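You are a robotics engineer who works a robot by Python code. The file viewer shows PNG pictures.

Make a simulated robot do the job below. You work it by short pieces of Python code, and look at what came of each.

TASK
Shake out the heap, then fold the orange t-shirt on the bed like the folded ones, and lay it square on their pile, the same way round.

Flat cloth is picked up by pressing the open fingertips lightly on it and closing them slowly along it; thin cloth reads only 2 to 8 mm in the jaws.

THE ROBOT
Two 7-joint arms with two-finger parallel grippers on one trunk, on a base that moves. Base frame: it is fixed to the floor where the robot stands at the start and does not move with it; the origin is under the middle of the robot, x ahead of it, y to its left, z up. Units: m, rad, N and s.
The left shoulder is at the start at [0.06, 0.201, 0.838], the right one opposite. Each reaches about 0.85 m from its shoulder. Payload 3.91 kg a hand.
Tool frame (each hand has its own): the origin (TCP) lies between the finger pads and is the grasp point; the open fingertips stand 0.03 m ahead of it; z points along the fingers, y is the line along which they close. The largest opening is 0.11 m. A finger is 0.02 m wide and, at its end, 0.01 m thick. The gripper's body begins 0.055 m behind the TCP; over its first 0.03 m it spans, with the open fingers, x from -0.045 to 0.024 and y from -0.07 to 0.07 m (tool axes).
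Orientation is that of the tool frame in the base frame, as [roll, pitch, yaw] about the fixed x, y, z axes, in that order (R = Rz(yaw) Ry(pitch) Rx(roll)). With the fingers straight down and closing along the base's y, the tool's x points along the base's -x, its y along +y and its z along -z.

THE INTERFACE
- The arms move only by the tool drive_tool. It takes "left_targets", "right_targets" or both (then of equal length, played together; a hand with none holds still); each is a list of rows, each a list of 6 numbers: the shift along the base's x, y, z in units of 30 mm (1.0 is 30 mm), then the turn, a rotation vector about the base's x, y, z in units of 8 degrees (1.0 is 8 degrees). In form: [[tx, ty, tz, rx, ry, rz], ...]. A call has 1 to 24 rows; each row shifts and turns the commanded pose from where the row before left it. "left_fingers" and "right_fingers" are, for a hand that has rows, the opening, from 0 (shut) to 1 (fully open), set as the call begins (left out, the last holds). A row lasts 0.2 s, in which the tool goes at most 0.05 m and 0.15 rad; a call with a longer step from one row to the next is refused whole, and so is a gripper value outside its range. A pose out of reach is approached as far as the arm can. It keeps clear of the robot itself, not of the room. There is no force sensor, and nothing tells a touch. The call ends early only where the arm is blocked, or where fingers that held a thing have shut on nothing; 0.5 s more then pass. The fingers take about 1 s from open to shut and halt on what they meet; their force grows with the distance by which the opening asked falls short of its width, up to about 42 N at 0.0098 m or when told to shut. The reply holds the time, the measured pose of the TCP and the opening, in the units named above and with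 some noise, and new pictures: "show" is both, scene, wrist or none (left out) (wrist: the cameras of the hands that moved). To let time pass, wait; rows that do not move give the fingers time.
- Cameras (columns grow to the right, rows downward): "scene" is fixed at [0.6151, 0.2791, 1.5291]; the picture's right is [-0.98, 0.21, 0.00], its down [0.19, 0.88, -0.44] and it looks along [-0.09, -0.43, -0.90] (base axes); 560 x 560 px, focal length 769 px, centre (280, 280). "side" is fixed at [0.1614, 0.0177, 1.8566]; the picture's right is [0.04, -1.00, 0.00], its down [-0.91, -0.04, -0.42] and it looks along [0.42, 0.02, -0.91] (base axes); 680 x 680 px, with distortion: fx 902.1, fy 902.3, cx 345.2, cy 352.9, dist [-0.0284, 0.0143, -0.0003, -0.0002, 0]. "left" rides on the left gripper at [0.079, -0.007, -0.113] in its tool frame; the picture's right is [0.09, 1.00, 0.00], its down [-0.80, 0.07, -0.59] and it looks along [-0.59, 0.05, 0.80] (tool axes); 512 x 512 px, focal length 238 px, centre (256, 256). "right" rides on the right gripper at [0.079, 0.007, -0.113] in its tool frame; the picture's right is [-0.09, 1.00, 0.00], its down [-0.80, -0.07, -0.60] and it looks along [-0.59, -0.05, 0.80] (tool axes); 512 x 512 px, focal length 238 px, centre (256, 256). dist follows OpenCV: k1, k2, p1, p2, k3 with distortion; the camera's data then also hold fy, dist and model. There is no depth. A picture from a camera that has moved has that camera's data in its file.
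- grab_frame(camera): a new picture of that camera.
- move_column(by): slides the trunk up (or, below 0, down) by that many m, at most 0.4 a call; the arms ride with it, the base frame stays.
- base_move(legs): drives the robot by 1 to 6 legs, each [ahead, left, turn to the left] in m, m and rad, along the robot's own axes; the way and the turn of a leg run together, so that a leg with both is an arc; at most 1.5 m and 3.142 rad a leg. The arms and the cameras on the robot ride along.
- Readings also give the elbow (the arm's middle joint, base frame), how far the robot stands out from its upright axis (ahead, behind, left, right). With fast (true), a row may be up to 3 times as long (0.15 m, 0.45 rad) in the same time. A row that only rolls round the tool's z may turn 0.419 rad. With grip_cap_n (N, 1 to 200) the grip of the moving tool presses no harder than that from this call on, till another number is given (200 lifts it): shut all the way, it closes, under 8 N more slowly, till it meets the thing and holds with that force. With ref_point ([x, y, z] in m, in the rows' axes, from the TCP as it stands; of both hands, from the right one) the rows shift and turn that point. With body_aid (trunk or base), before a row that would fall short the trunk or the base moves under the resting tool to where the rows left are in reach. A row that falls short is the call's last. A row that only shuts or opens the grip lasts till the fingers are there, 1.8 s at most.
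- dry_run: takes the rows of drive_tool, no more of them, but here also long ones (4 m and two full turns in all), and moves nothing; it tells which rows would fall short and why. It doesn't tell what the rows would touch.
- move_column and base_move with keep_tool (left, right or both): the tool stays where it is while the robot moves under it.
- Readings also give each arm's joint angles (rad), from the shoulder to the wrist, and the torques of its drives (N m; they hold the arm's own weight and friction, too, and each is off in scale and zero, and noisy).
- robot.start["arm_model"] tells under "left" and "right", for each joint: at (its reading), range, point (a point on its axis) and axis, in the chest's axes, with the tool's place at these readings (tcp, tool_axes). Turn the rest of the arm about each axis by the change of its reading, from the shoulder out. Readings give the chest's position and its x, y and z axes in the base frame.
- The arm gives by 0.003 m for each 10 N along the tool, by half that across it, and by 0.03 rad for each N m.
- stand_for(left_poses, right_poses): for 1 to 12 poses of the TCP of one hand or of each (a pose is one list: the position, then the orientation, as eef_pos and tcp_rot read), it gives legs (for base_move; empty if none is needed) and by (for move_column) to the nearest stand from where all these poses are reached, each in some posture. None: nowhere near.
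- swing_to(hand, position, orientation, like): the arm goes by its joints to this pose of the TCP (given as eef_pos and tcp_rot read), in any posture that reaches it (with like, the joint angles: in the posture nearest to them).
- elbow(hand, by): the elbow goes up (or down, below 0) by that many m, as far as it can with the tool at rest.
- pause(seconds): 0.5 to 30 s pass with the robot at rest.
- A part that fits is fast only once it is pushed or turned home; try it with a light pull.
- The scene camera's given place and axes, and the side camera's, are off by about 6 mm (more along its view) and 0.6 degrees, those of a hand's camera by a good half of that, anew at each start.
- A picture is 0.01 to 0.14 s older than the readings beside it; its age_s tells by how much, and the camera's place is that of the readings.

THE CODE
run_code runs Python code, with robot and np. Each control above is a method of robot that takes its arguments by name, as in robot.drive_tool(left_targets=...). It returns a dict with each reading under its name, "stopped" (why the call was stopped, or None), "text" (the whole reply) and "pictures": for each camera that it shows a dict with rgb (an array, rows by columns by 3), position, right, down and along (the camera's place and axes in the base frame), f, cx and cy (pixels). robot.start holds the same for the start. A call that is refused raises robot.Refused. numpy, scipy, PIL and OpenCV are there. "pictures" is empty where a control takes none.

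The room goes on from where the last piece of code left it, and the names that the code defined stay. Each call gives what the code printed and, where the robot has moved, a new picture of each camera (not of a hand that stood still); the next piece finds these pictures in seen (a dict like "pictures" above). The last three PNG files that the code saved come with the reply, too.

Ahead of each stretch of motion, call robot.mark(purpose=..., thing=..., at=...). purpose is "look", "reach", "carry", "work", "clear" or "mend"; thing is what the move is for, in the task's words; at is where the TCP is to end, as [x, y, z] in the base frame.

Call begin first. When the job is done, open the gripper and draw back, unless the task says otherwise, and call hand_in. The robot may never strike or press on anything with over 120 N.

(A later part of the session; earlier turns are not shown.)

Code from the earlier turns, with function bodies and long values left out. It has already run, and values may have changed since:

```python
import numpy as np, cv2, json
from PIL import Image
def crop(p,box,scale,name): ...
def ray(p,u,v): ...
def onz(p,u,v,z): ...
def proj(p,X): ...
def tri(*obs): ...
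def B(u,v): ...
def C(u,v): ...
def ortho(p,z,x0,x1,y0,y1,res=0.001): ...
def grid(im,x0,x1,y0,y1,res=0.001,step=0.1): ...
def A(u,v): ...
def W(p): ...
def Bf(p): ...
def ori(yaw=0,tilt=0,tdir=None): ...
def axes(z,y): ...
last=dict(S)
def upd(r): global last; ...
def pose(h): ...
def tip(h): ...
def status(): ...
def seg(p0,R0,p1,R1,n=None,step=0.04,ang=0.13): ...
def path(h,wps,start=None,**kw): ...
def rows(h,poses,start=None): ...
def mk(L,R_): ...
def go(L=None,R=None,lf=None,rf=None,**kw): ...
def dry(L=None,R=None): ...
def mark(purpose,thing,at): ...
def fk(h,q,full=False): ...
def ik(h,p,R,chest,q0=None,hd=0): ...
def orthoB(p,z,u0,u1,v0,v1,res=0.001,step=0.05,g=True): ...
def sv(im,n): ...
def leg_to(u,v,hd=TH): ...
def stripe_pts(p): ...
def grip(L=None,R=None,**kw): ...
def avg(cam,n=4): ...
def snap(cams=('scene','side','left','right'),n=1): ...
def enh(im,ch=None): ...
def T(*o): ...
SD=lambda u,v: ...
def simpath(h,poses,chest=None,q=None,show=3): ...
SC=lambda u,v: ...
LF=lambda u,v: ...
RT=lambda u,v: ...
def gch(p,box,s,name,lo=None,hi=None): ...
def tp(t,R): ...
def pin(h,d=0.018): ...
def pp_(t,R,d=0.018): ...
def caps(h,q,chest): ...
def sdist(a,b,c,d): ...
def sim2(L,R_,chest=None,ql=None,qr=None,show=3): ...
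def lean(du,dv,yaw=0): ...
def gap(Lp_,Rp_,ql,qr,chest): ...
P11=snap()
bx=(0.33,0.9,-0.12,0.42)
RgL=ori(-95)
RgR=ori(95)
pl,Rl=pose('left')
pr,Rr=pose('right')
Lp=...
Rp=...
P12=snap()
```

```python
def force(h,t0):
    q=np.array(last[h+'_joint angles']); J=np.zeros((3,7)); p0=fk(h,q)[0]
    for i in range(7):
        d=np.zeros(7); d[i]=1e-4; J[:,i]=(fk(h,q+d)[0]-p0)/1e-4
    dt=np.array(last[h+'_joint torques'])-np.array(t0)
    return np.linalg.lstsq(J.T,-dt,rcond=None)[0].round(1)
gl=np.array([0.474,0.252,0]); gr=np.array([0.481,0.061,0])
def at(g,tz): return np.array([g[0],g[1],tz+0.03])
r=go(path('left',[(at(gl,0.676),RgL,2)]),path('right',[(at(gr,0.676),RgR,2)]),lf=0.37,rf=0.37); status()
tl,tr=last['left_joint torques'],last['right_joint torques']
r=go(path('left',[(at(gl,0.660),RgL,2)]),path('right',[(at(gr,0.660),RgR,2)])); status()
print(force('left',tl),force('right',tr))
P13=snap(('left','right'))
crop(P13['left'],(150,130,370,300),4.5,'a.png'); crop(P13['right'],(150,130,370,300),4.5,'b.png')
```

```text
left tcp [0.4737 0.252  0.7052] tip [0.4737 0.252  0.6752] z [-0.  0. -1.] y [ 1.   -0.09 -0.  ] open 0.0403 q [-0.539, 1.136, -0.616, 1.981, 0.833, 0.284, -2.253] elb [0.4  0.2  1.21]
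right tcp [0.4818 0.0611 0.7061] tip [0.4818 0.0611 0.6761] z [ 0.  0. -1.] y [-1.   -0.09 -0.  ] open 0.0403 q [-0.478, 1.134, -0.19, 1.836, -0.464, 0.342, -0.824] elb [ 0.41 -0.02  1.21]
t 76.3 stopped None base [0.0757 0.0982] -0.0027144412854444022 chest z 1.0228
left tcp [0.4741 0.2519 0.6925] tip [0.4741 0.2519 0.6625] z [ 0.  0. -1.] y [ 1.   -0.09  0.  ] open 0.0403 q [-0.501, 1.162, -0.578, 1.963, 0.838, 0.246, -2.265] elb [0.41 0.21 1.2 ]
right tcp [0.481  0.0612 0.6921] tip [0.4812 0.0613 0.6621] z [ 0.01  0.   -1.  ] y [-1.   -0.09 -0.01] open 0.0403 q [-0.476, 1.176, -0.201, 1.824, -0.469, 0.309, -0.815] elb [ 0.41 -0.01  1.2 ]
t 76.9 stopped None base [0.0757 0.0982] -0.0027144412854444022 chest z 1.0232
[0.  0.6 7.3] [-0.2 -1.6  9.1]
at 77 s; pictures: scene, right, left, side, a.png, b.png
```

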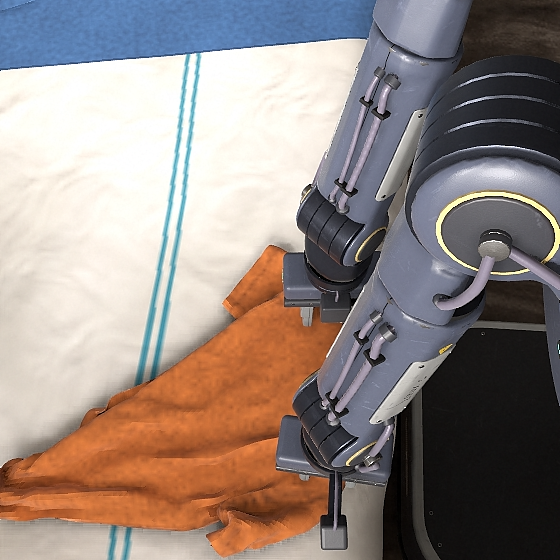

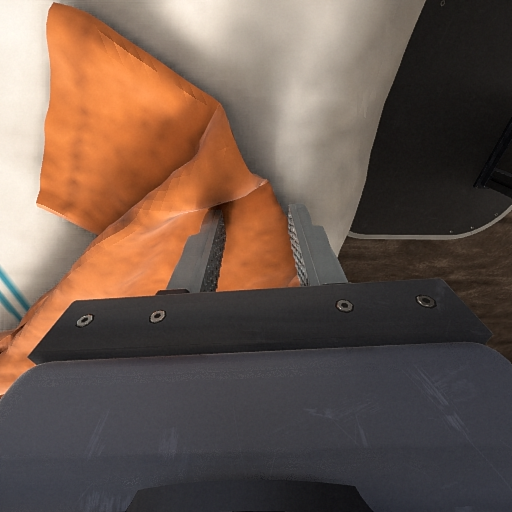

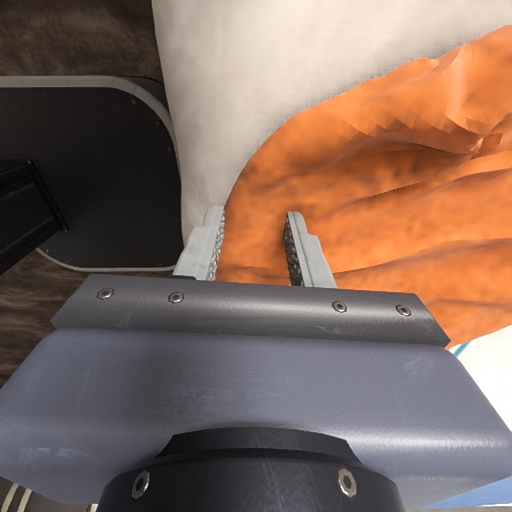

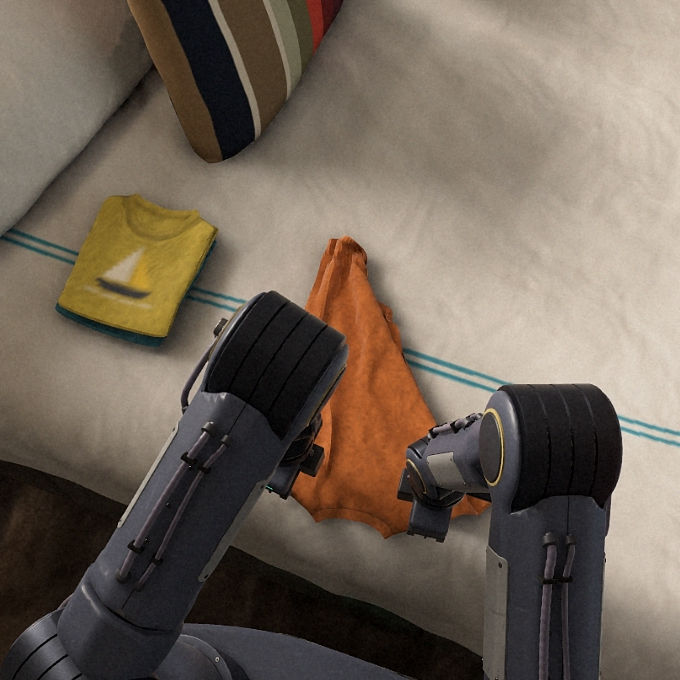

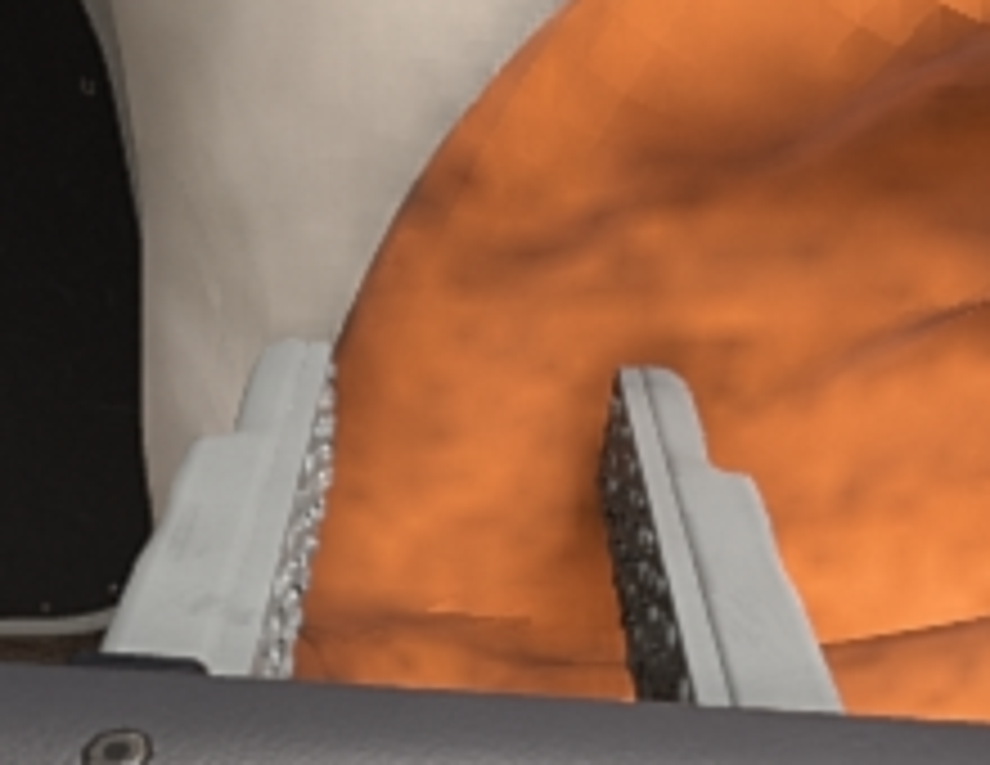

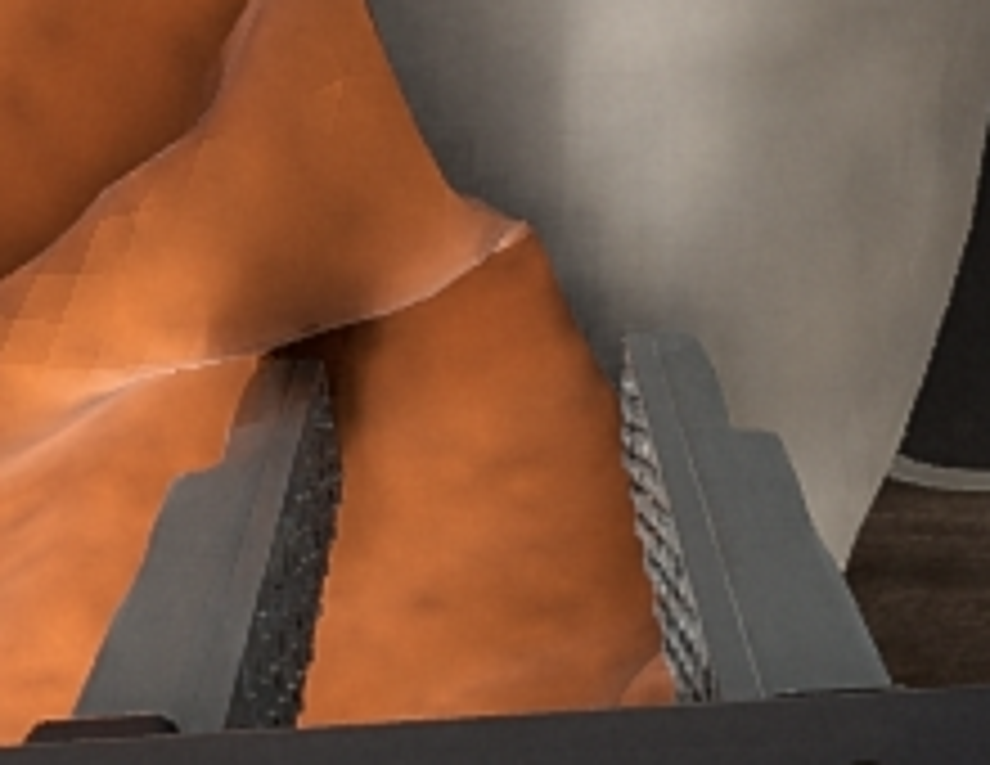

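```python
for o in (0.25,0.13,0.0): r=grip(o,o)
status(); print(force('left',tl),force('right',tr))
P13=snap(('left','right'))
crop(P13['left'],(150,130,370,300),4.5,'a.png'); crop(P13['right'],(150,130,370,300),4.5,'b.png')
```

```text
left tcp [0.4738 0.2515 0.6914] tip [0.4739 0.2513 0.6614] z [ 0.   -0.01 -1.  ] y [ 1.   -0.09  0.  ] open 0.0038 q [-0.489, 1.157, -0.567, 1.965, 0.838, 0.237, -2.269] elb [0.41 0.21 1.2 ]
right tcp [0.4828 0.0617 0.692 ] tip [0.4831 0.0616 0.662 ] z [ 0.01 -0.   -1.  ] y [-1.   -0.08 -0.01] open 0.0046 q [-0.485, 1.178, -0.206, 1.82, -0.468, 0.309, -0.806] elb [ 0.41 -0.01  1.19]
t 87.5 stopped None base [0.0757 0.0982] -0.0027144412854444022 chest z 1.0228
[0.1 0.2 4.4] [ 4.  -0.6  9.8]
at 88 s; pictures: scene, right, left, side, a.png, b.png
```

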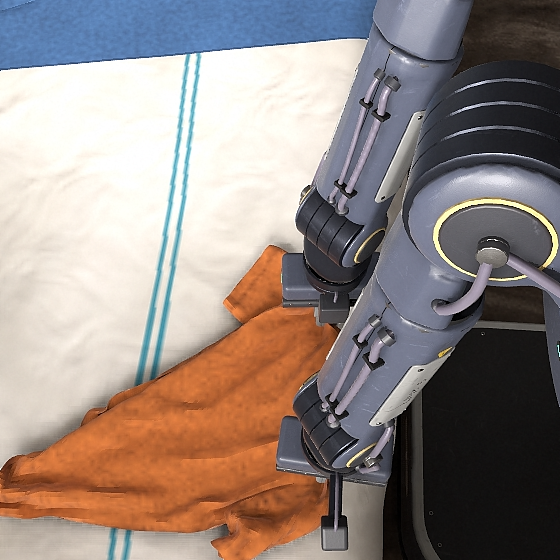

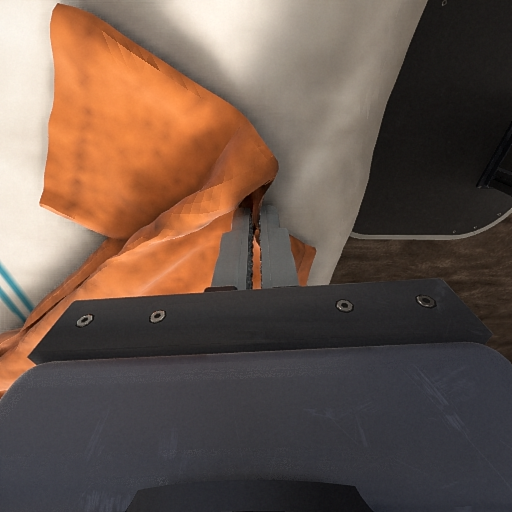

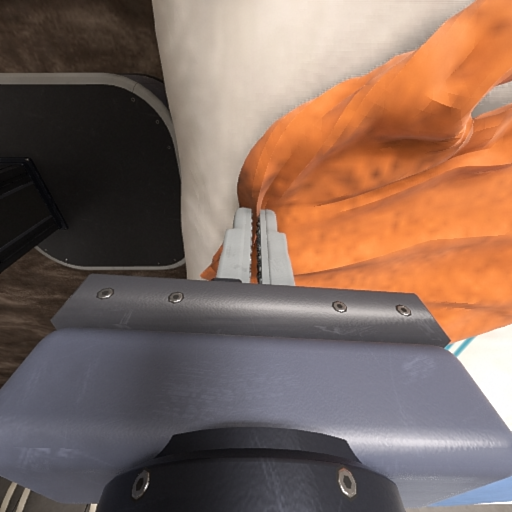

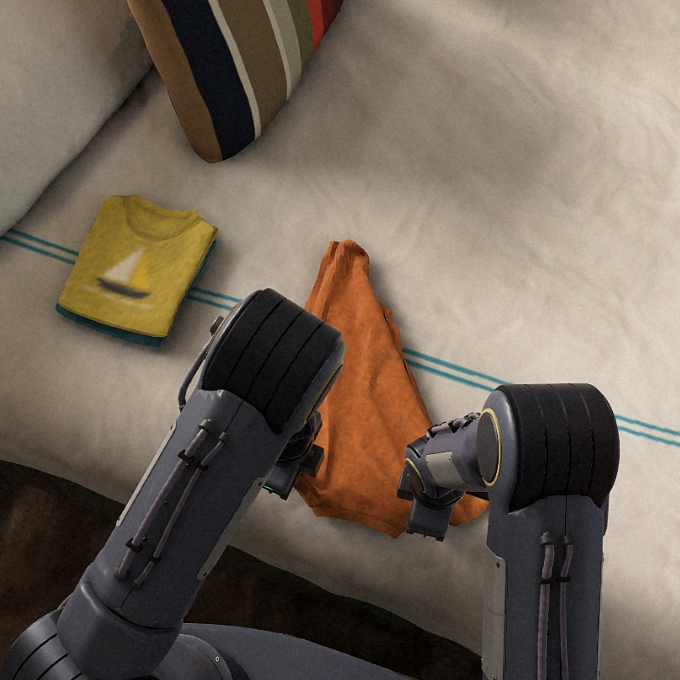

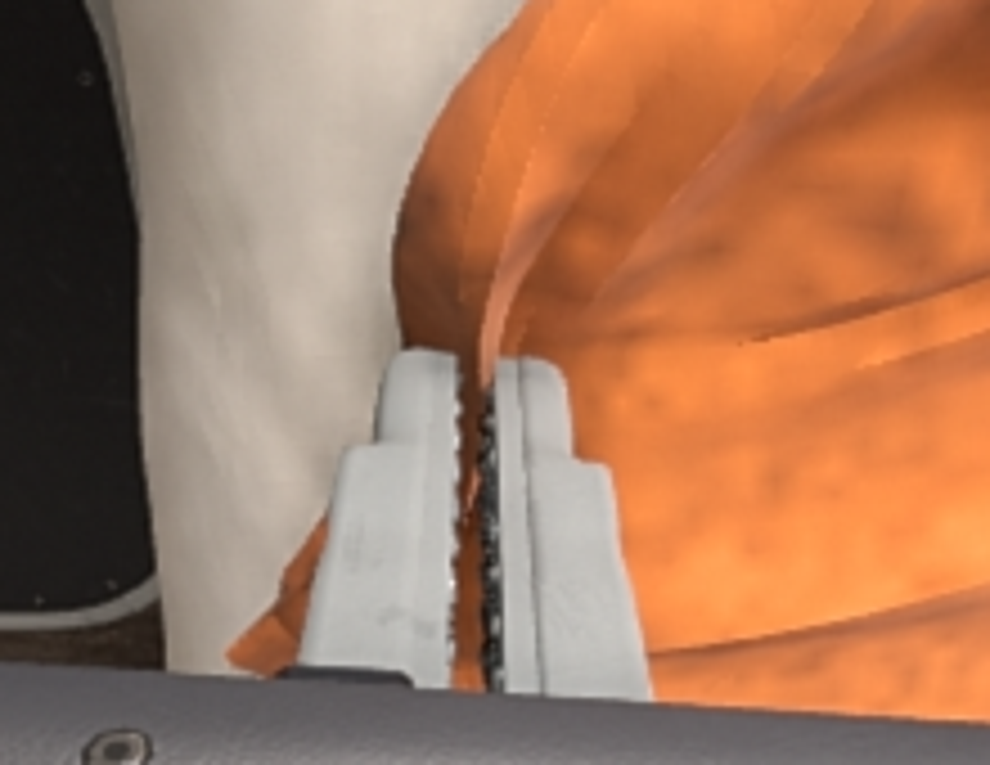

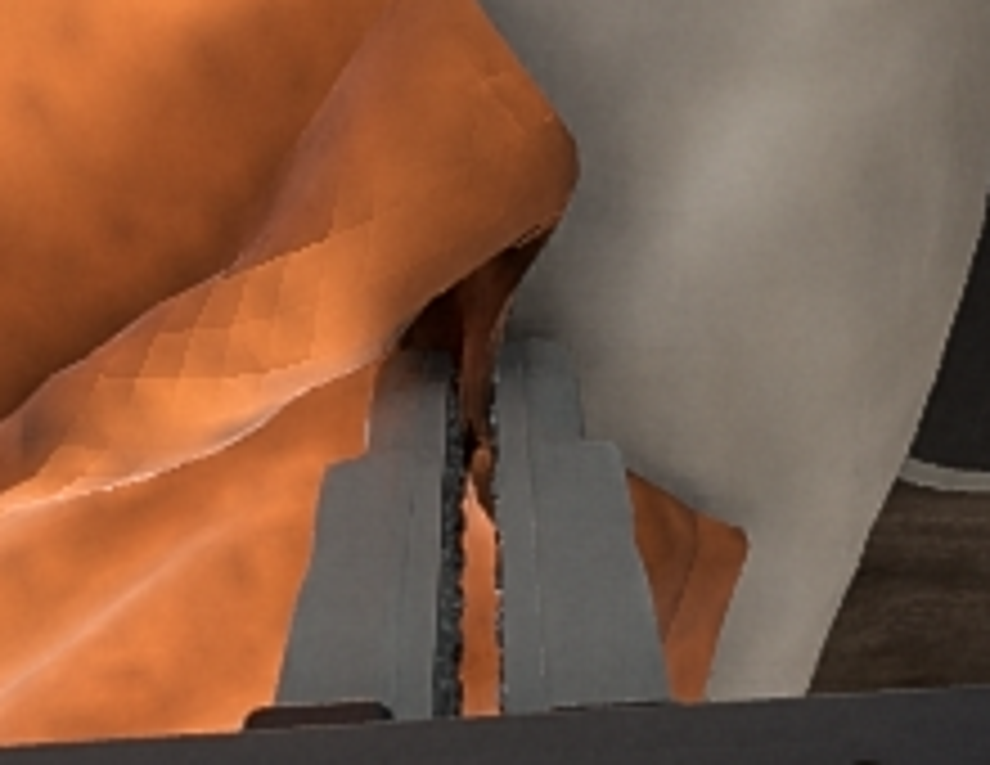

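```python
def HL(t): return ori(-95,t,0)
def HR(t): return ori(95,t,0)
def both(wps,vc_default=0.10,w=0.193,d=0.02):
    """wps: (u,vc,z,tilt,n) for the pinch points"""
    L=[(pp_([u-0.003,vc+w/2,z],HL(t),d),HL(t),n) for u,vc,z,t,n in wps]
    R_=[(pp_([u+0.003,vc-w/2,z],HR(t),d),HR(t),n) for u,vc,z,t,n in wps]
    return path('left',L),path('right',R_)
Lp,Rp=both([(0.495,0.152,0.75,2,3),(0.64,0.10,1.17,30,11)])
sim2(Lp,Rp,show=3); d=dry(Lp,Rp)
if 'every row' in d['text']:
    mark('work','orange t-shirt (lift it by the shoulders to shake it out)',[0.63,0.196,1.19])
    r=go(Lp,Rp); status()
```

```text
2 L [-0.7  1.  -0.8  2.   0.7  0.4 -2.1] 0.0 R [-0.5  1.  -0.2  1.9 -0.5  0.5 -0.9] 0.0 gap 0.080 fore fore low 0.813 body
5 L [-1.   0.9 -1.   1.9  0.6  0.6 -2. ] 0.0 R [-0.5  0.7 -0.2  1.8 -0.5  0.7 -0.9] 0.0 gap 0.080 fore fore low 0.920 body
8 L [-1.2  0.8 -1.3  1.8  0.5  0.8 -1.8] 0.0 R [-0.6  0.5 -0.2  1.7 -0.5  0.9 -1. ] 0.0 gap 0.082 fore fore low 0.963 up
11 L [-1.3  0.7 -1.4  1.5  0.4  1.  -1.8] 0.0 R [-0.6  0.4 -0.2  1.5 -0.5  1.1 -1.1] 0.0 gap 0.083 fore fore low 0.963 up
13 L [-1.2  0.7 -1.4  1.3  0.4  1.2 -1.7] 0.0 R [-0.6  0.4 -0.1  1.2 -0.5  1.2 -1.2] 0.0 gap 0.083 fore fore low 0.963 up
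every row is in reach
left tcp [0.6283 0.1973 1.1853] tip [0.6431 0.1975 1.1592] z [ 0.5   0.   -0.87] y [ 0.87 -0.09  0.49] open 0.0035 q [-1.227, 0.757, -1.414, 1.25, 0.424, 1.168, -1.714] elb [0.21 0.18 1.33]
right tcp [0.6316 0.0028 1.1846] tip [0.6462 0.0028 1.1584] z [ 0.49  0.   -0.87] y [-0.87 -0.09 -0.49] open 0.0042 q [-0.574, 0.417, -0.112, 1.23, -0.503, 1.199, -1.164] elb [ 0.25 -0.14  1.34]
t 90.9 stopped None base [0.0757 0.0982] -0.0027144412854444022 chest z 1.022
at 91 s; pictures: scene, right, left, side
```

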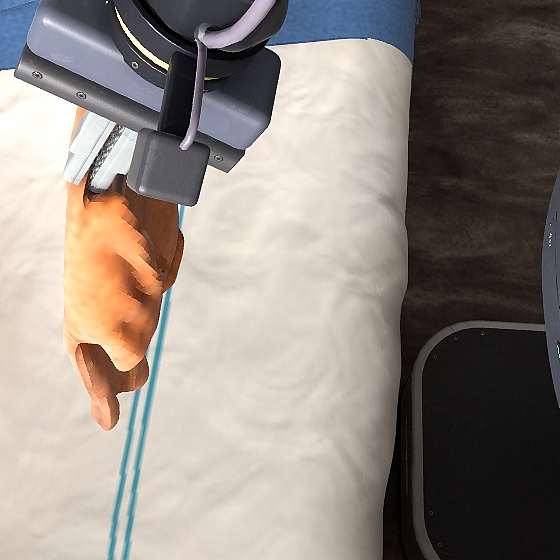

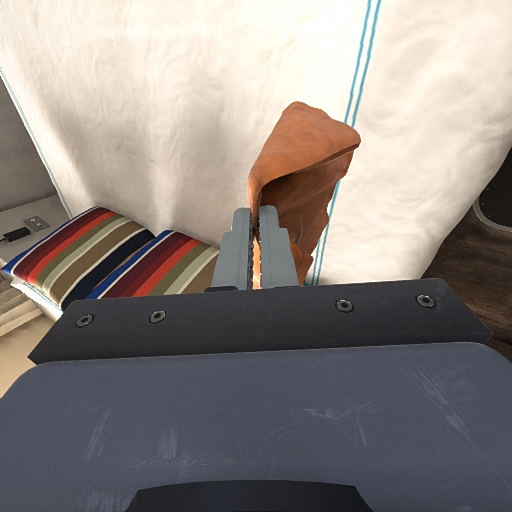

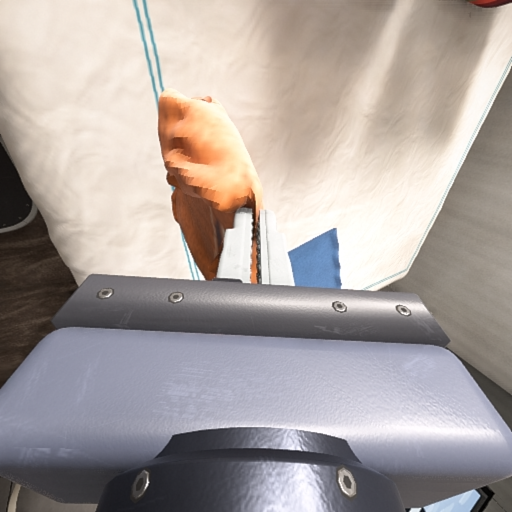

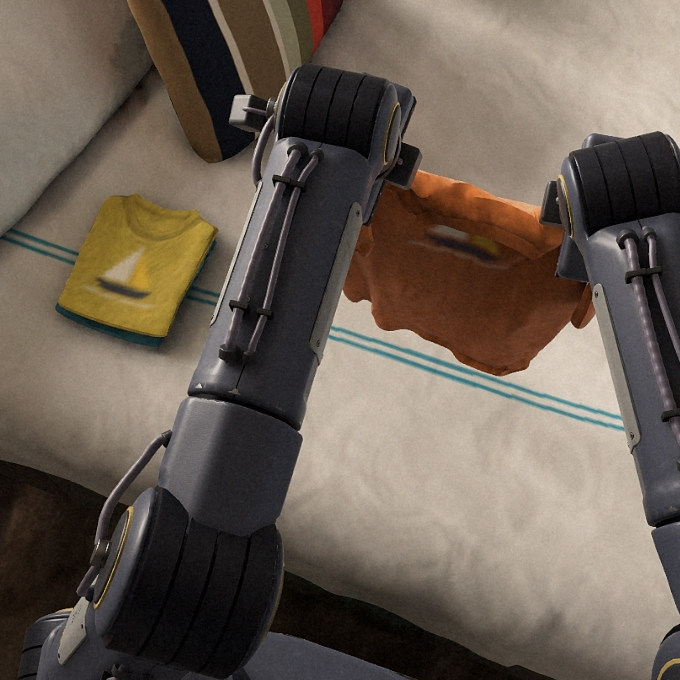

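```python
mark('work','orange t-shirt (shake it out)',[0.63,0.196,1.19])
dn=[float(x) for x in W([-0.03,0,-0.095])/0.03]+[0,0,0]; up=[-x for x in dn]; z0=[0]*6
rr=[dn,z0,up,z0]*2
r=upd(robot.drive_tool(left_targets=rr,right_targets=rr,fast=True)); status()
r=upd(robot.pause(seconds=1.0))
P14=snap()
crop(P14['side'],(320,150,620,400),3.6,'a.png'); crop(P14['scene'],(30,150,230,450),3,'b.png')
```

```text
left tcp [0.6271 0.1967 1.1858] tip [0.642  0.1968 1.1598] z [ 0.5   0.   -0.87] y [ 0.86 -0.09  0.5 ] open 0.0035 q [-1.232, 0.756, -1.417, 1.251, 0.424, 1.168, -1.712] elb [0.21 0.18 1.33]
right tcp [0.6309 0.0026 1.1847] tip [0.6456 0.0027 1.1585] z [ 0.49  0.   -0.87] y [-0.87 -0.09 -0.49] open 0.0042 q [-0.593, 0.415, -0.14, 1.232, -0.489, 1.196, -1.171] elb [ 0.25 -0.14  1.34]
t 93.5 stopped None base [0.0757 0.0982] -0.0027144412854444022 chest z 1.0215
at 95 s; pictures: scene, side, a.png, b.png
```

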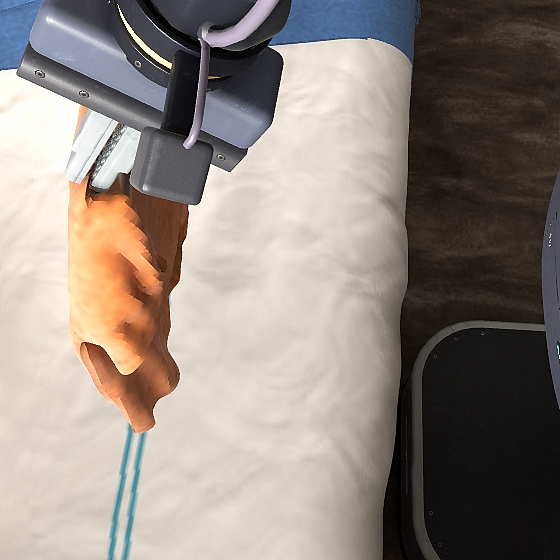

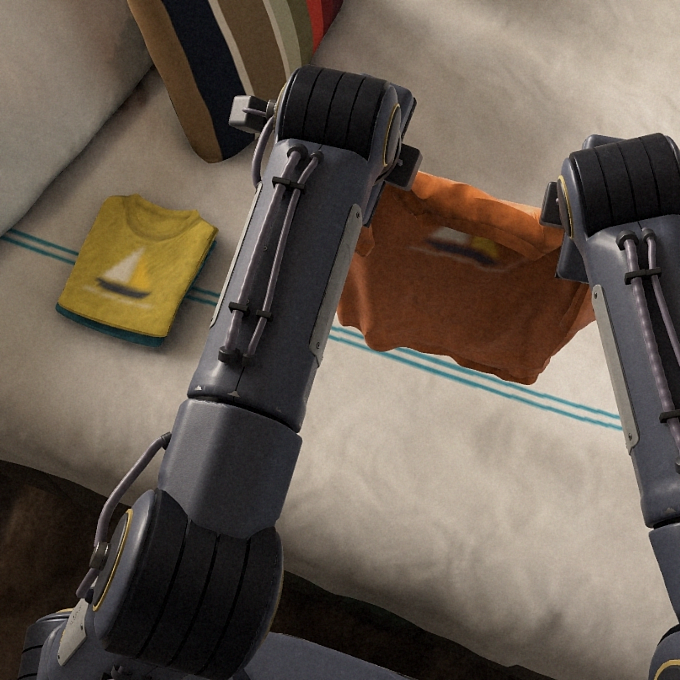

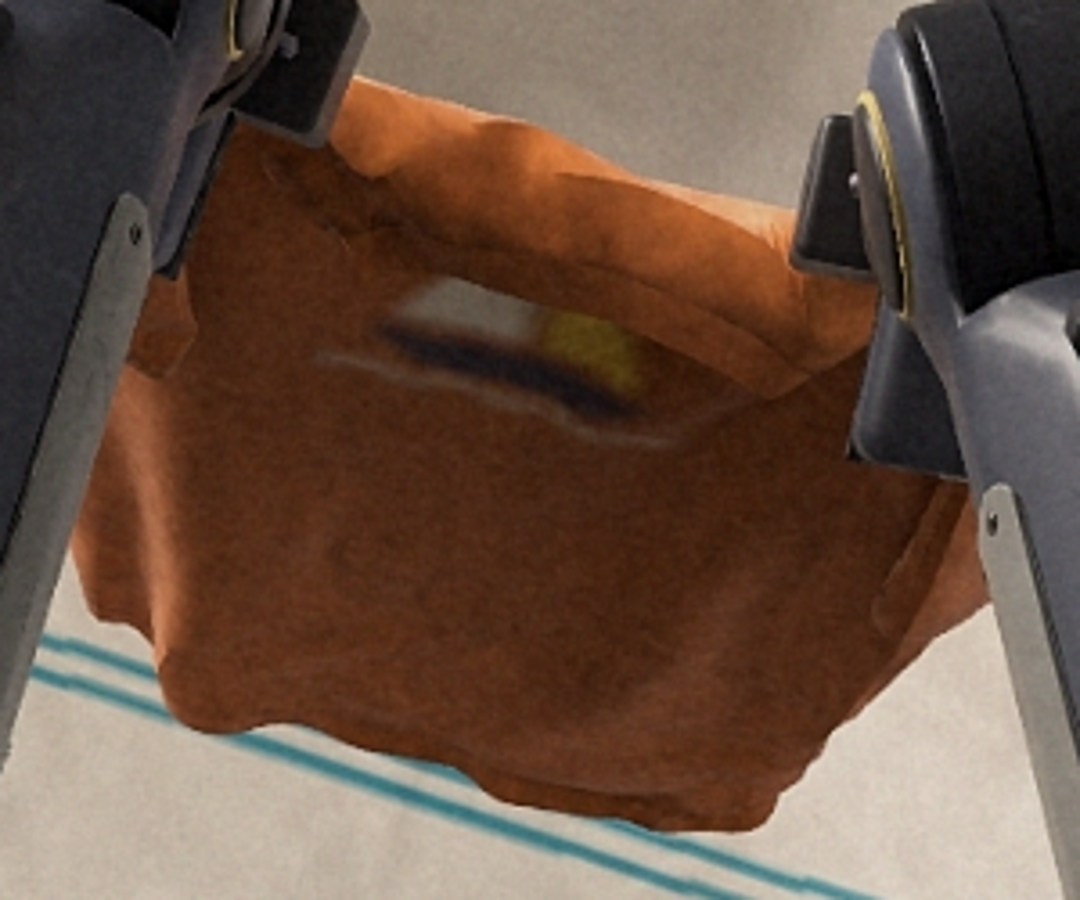

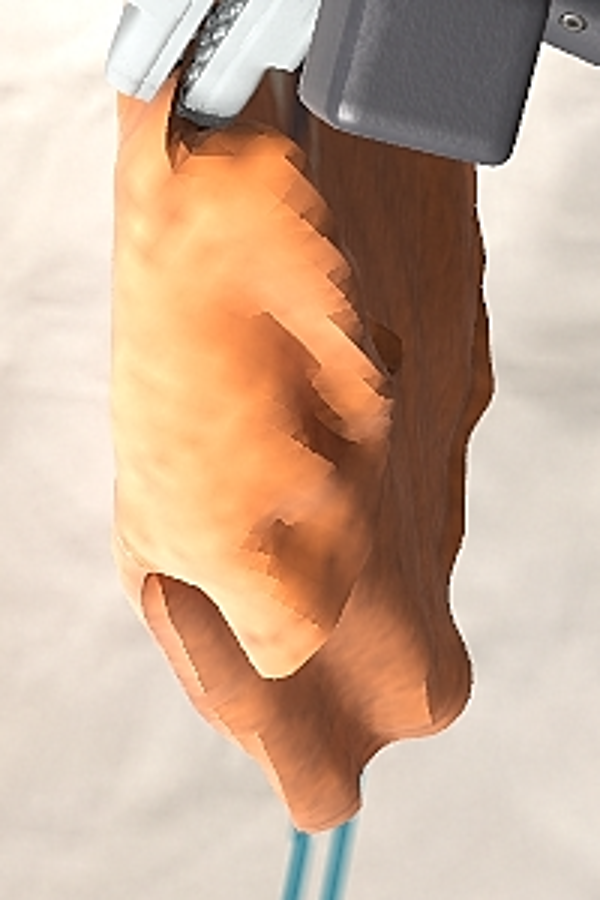

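```python
Lp,Rp=both([(0.90,0.10,1.075,55,8),(0.81,0.10,1.005,44,3),(0.575,0.10,0.80,8,9)])
sim2(Lp,Rp,show=3); d=dry(Lp,Rp)
if 'every row' in d['text']:
    mark('work','orange t-shirt (lay it flat, face down)',[0.47,0.196,0.695])
    r=go(Lp,Rp); status()
```

```text
2 L [-1.   0.9 -1.3  1.1  0.6  0.9 -1.8] 0.0 R [-0.5  0.6 -0.2  1.1 -0.5  0.9 -1.2] 0.0 gap 0.084 fore fore low 0.962 up
5 L [-0.7  1.1 -1.2  0.9  0.7  0.7 -1.8] 0.0 R [-0.4  0.8 -0.2  0.9 -0.5  0.7 -1.2] 0.0 gap 0.083 fore fore low 0.962 up
8 L [-0.7  1.1 -1.1  0.9  0.7  0.6 -1.8] 0.0 R [-0.4  1.  -0.2  0.8 -0.6  0.6 -1.2] 0.0 gap 0.083 fore fore low 0.962 up
11 L [-0.8  1.1 -1.1  1.3  0.7  0.6 -1.9] 0.0 R [-0.4  0.8 -0.2  1.2 -0.6  0.6 -1.1] 0.0 gap 0.082 fore fore low 0.962 up
14 L [-0.9  1.  -1.   1.5  0.7  0.6 -1.9] 0.0 R [-0.4  0.8 -0.2  1.5 -0.5  0.6 -1.1] 0.0 gap 0.082 fore fore low 0.944 body
17 L [-0.9  1.1 -1.   1.7  0.7  0.6 -1.9] 0.0 R [-0.4  0.8 -0.2  1.6 -0.5  0.6 -1. ] 0.0 gap 0.081 fore fore low 0.893 body
19 L [-0.9  1.1 -0.9  1.8  0.7  0.6 -2. ] 0.0 R [-0.4  0.8 -0.2  1.7 -0.5  0.6 -1. ] 0.0 gap 0.081 fore fore low 0.858 body
every row is in reach
left tcp [0.5689 0.1967 0.8192] tip [0.5731 0.1967 0.7895] z [ 0.14 -0.   -0.99] y [ 0.99 -0.09  0.14] open 0.0032 q [-0.857, 1.072, -0.895, 1.761, 0.703, 0.613, -1.953] elb [0.33 0.15 1.25]
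right tcp [0.5746 0.004  0.8203] tip [0.5789 0.0038 0.7906] z [ 0.14 -0.01 -0.99] y [-0.99 -0.09 -0.14] open 0.0042 q [-0.365, 0.84, -0.166, 1.737, -0.49, 0.572, -1.011] elb [ 0.37 -0.09  1.26]
t 101.8 stopped None base [0.0757 0.0982] -0.0027144412854444022 chest z 1.0223
at 102 s; pictures: scene, right, left, side
```

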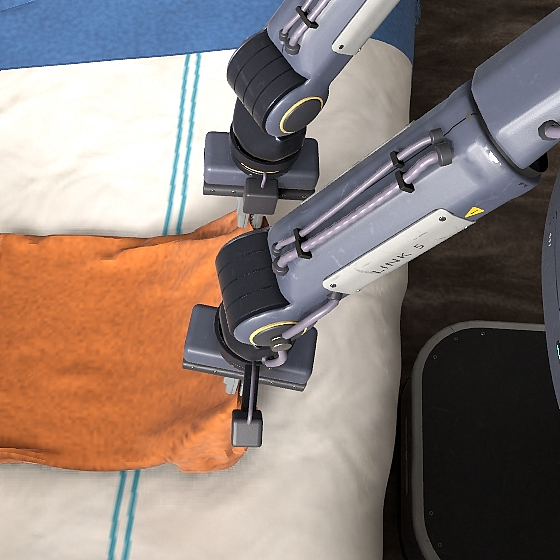

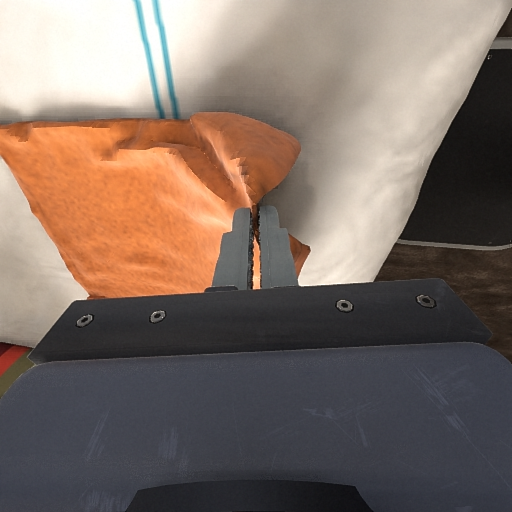

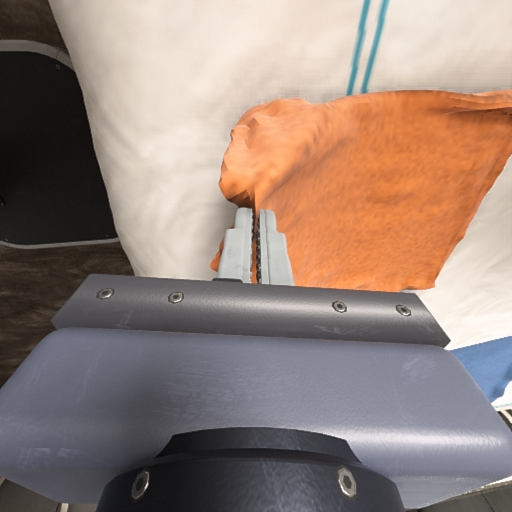

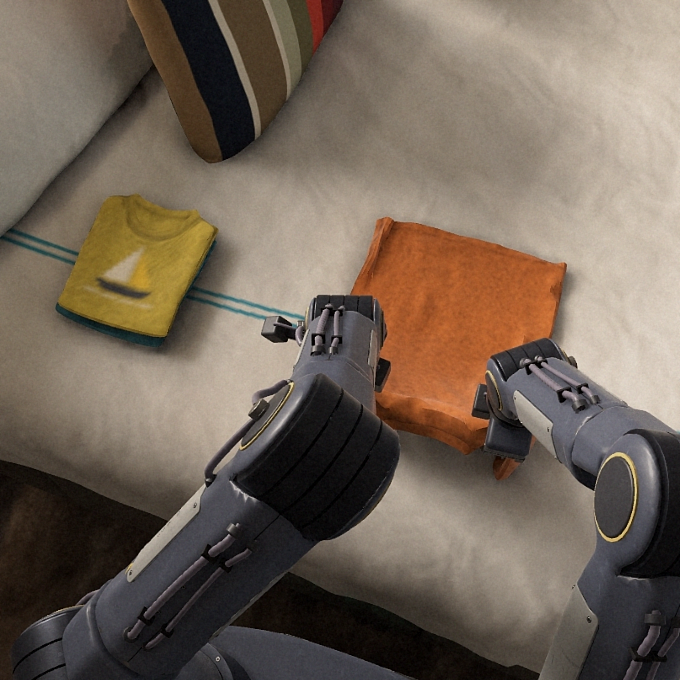

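```python
P15=snap()
crop(P15['left'],(170,70,400,300),4.3,'a.png'); crop(P15['right'],(100,80,330,300),4.3,'b.png')
a=Image.fromarray(P15['scene']['rgb']).crop((120,340,300,490)).resize((900,750),Image.BICUBIC); b=Image.fromarray(P15['side']['rgb']).crop((360,370,540,490)).resize((900,600),Image.BICUBIC)
sv(np.vstack([np.array(a),np.array(b)]),'c.png')
print(T((P15['right'],300,146),(P15['side'],498,479)))
print([Bf(onz(P15['side'],*uv,0.666)) for uv in [(386,217),(567,264)]])
```

```text
(array([ 0.554, -0.021,  0.677]), array([0.003, 0.003]))
[array([0.9147, 0.2534, 0.666 ]), array([ 0.9225, -0.0342,  0.666 ])]
at 103 s; pictures: a.png, b.png, c.png
```

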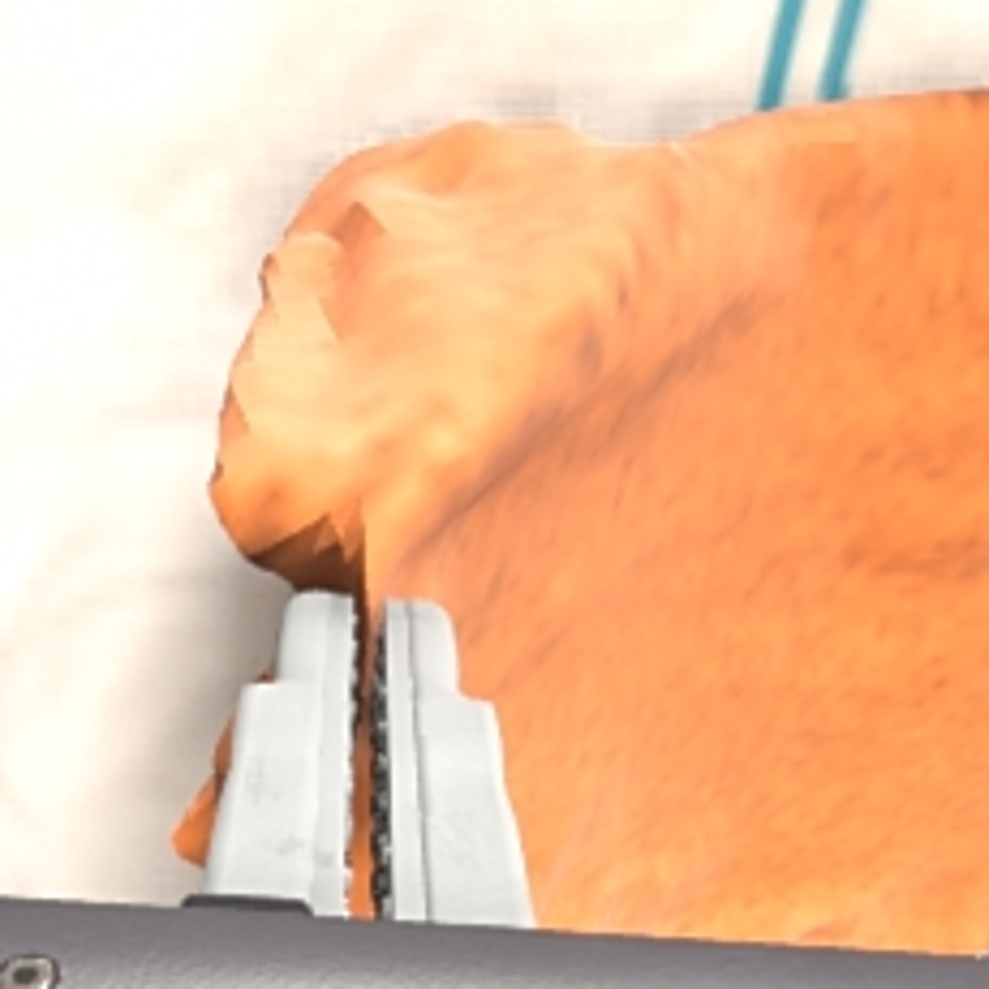

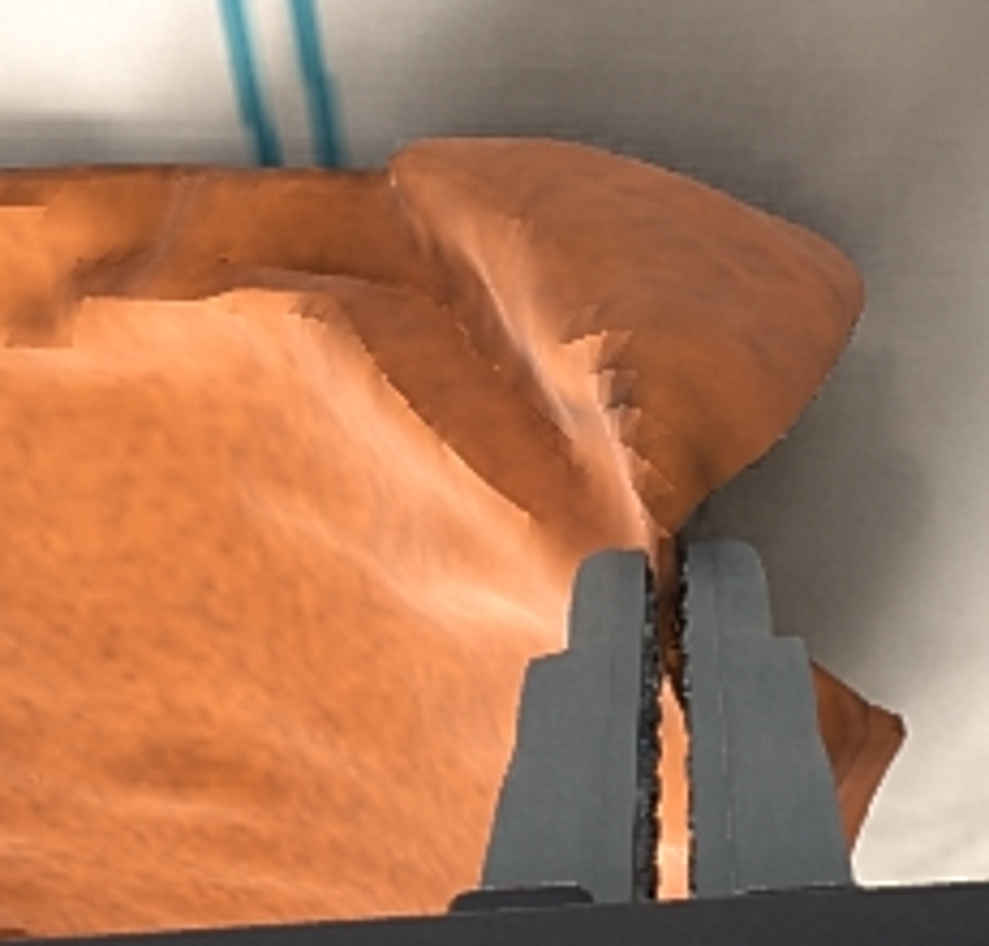

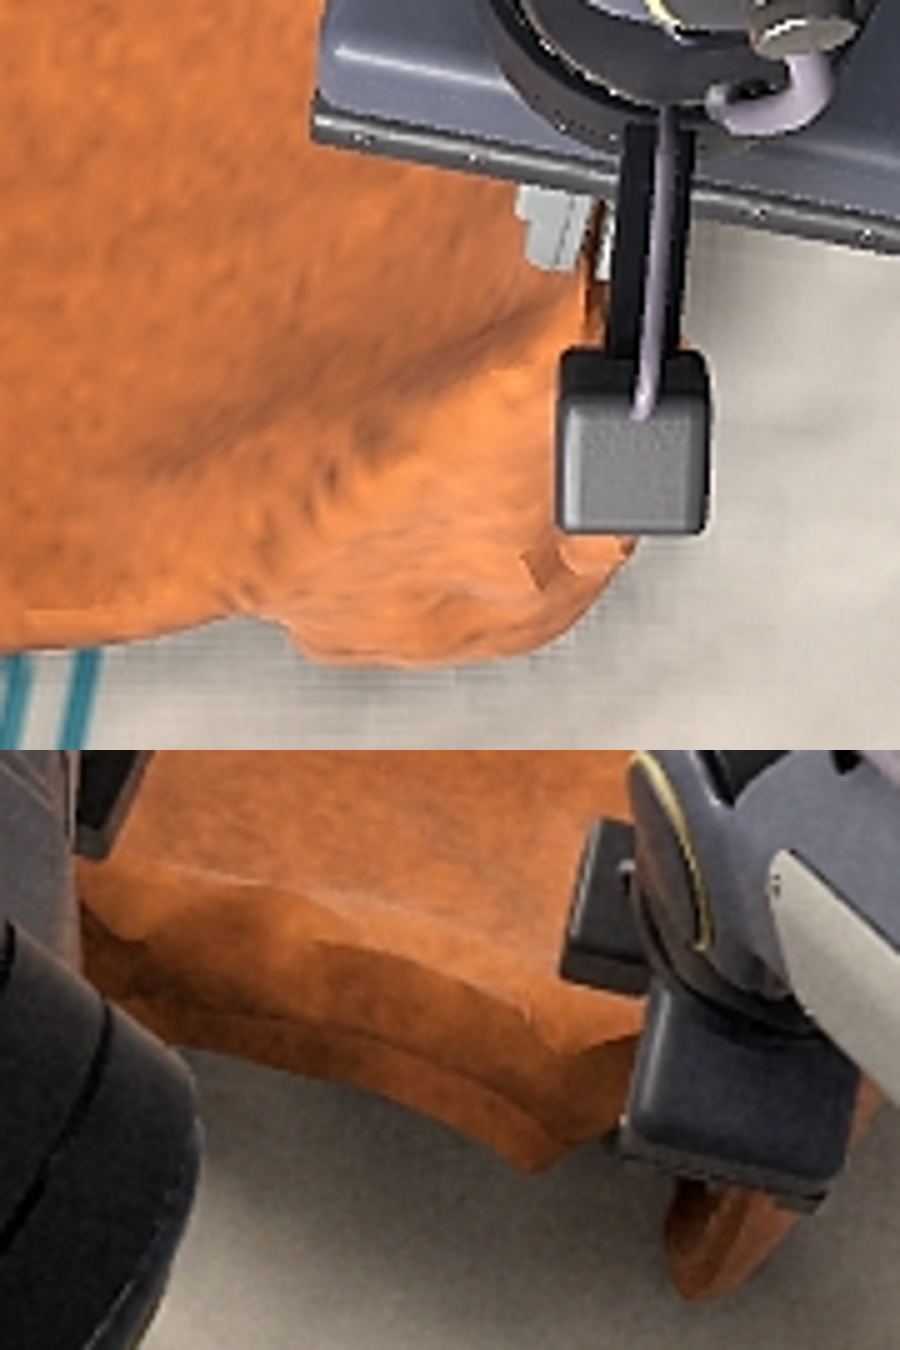

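```python
def PL(u,v,z,t,n): return (pp_([u,v,z],HL(t),0.02),HL(t),n)
def PR(u,v,z,t,n): return (pp_([u,v,z],HR(t),0.02),HR(t),n)
Lp=path('left',[PL(0.568,0.15,0.785,6,2),PL(0.56,0.10,0.73,3,3),PL(0.555,0.078,0.685,0,2)])
Rp=path('right',[PR(0.572,-0.037,0.825,6,2),PR(0.565,-0.06,0.83,3,3),PR(0.56,-0.062,0.81,0,2)])
print(np.array([round(np.linalg.norm(a[0]+0.02*a[1][:,2]-b[0]-0.02*b[1][:,2]),3) for a,b in zip(Lp,Rp)]))
sim2(Lp,Rp,show=2); d=dry(Lp,Rp)
```

```text
[0.191 0.191 0.188 0.187 0.189 0.188 0.188]
1 L [-0.9  1.2 -0.9  1.7  0.7  0.7 -1.8] 0.0 R [-0.3  0.7 -0.1  1.8 -0.5  0.7 -1.1] 0.0 gap 0.075 fore fore low 0.845 body
3 L [-0.9  1.3 -0.8  1.6  0.7  0.7 -1.8] 0.0 R [-0.2  0.7 -0.1  1.7 -0.4  0.7 -1.2] 0.0 gap 0.064 fore wrist low 0.810 body
5 L [-0.9  1.4 -0.8  1.5  0.8  0.7 -1.7] 0.0 R [-0.2  0.7 -0.1  1.7 -0.4  0.7 -1.2] 0.0 gap 0.045 fore body low 0.771 body
6 L [-0.9  1.5 -0.8  1.5  0.8  0.7 -1.7] 0.0 R [-0.2  0.8 -0.1  1.7 -0.4  0.7 -1.2] 0.0 gap 0.035 fore body low 0.750 body
every row is in reach
at 103 s; pictures: scene, side
```

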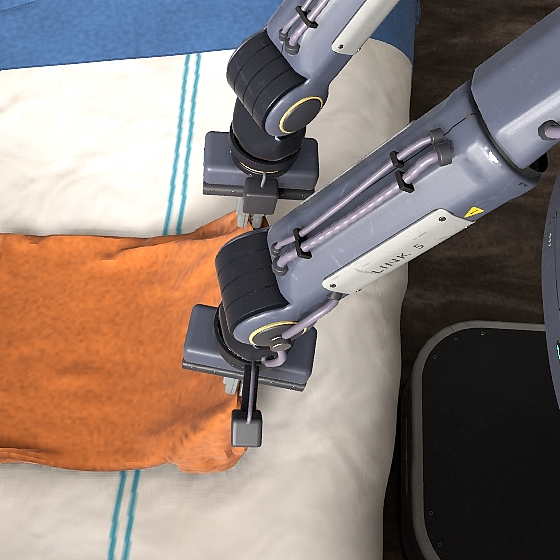

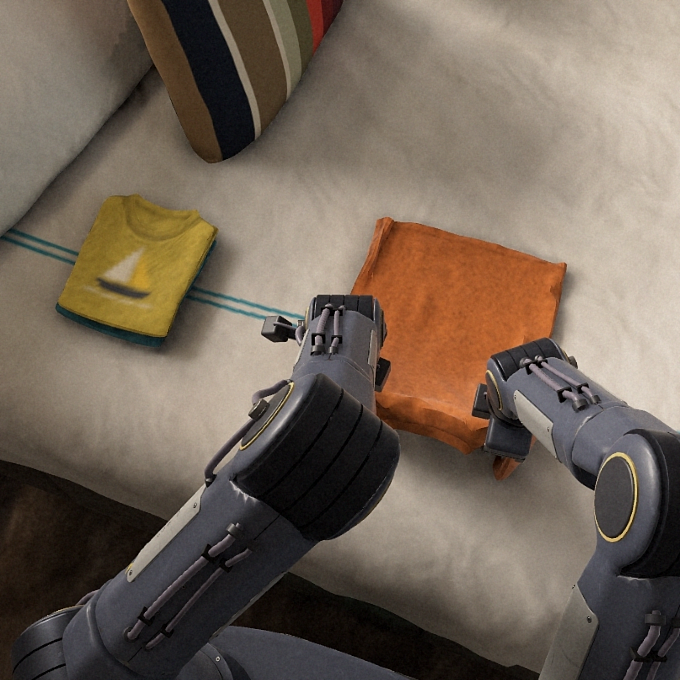

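```python
mark('work','orange t-shirt (sweep the sleeves out while laying it down)',[0.555,0.078,0.705])
r=go(Lp,Rp); status()
```

```text
left tcp [0.5552 0.0774 0.705 ] tip [0.5551 0.0775 0.675 ] z [-0.  0. -1.] y [ 1.   -0.09 -0.  ] open 0.0032 q [-0.885, 1.457, -0.761, 1.452, 0.785, 0.716, -1.688] elb [0.35 0.07 1.15]
right tcp [ 0.5602 -0.0623  0.8298] tip [ 0.5601 -0.0622  0.7998] z [-0.  0. -1.] y [-1.   -0.09  0.  ] open 0.0042 q [-0.168, 0.757, -0.094, 1.724, -0.426, 0.742, -1.232] elb [ 0.37 -0.15  1.27]
t 104.4 stopped None base [0.0757 0.0982] -0.0027144412854444022 chest z 1.0216
at 104 s; pictures: scene, right, left, side
```

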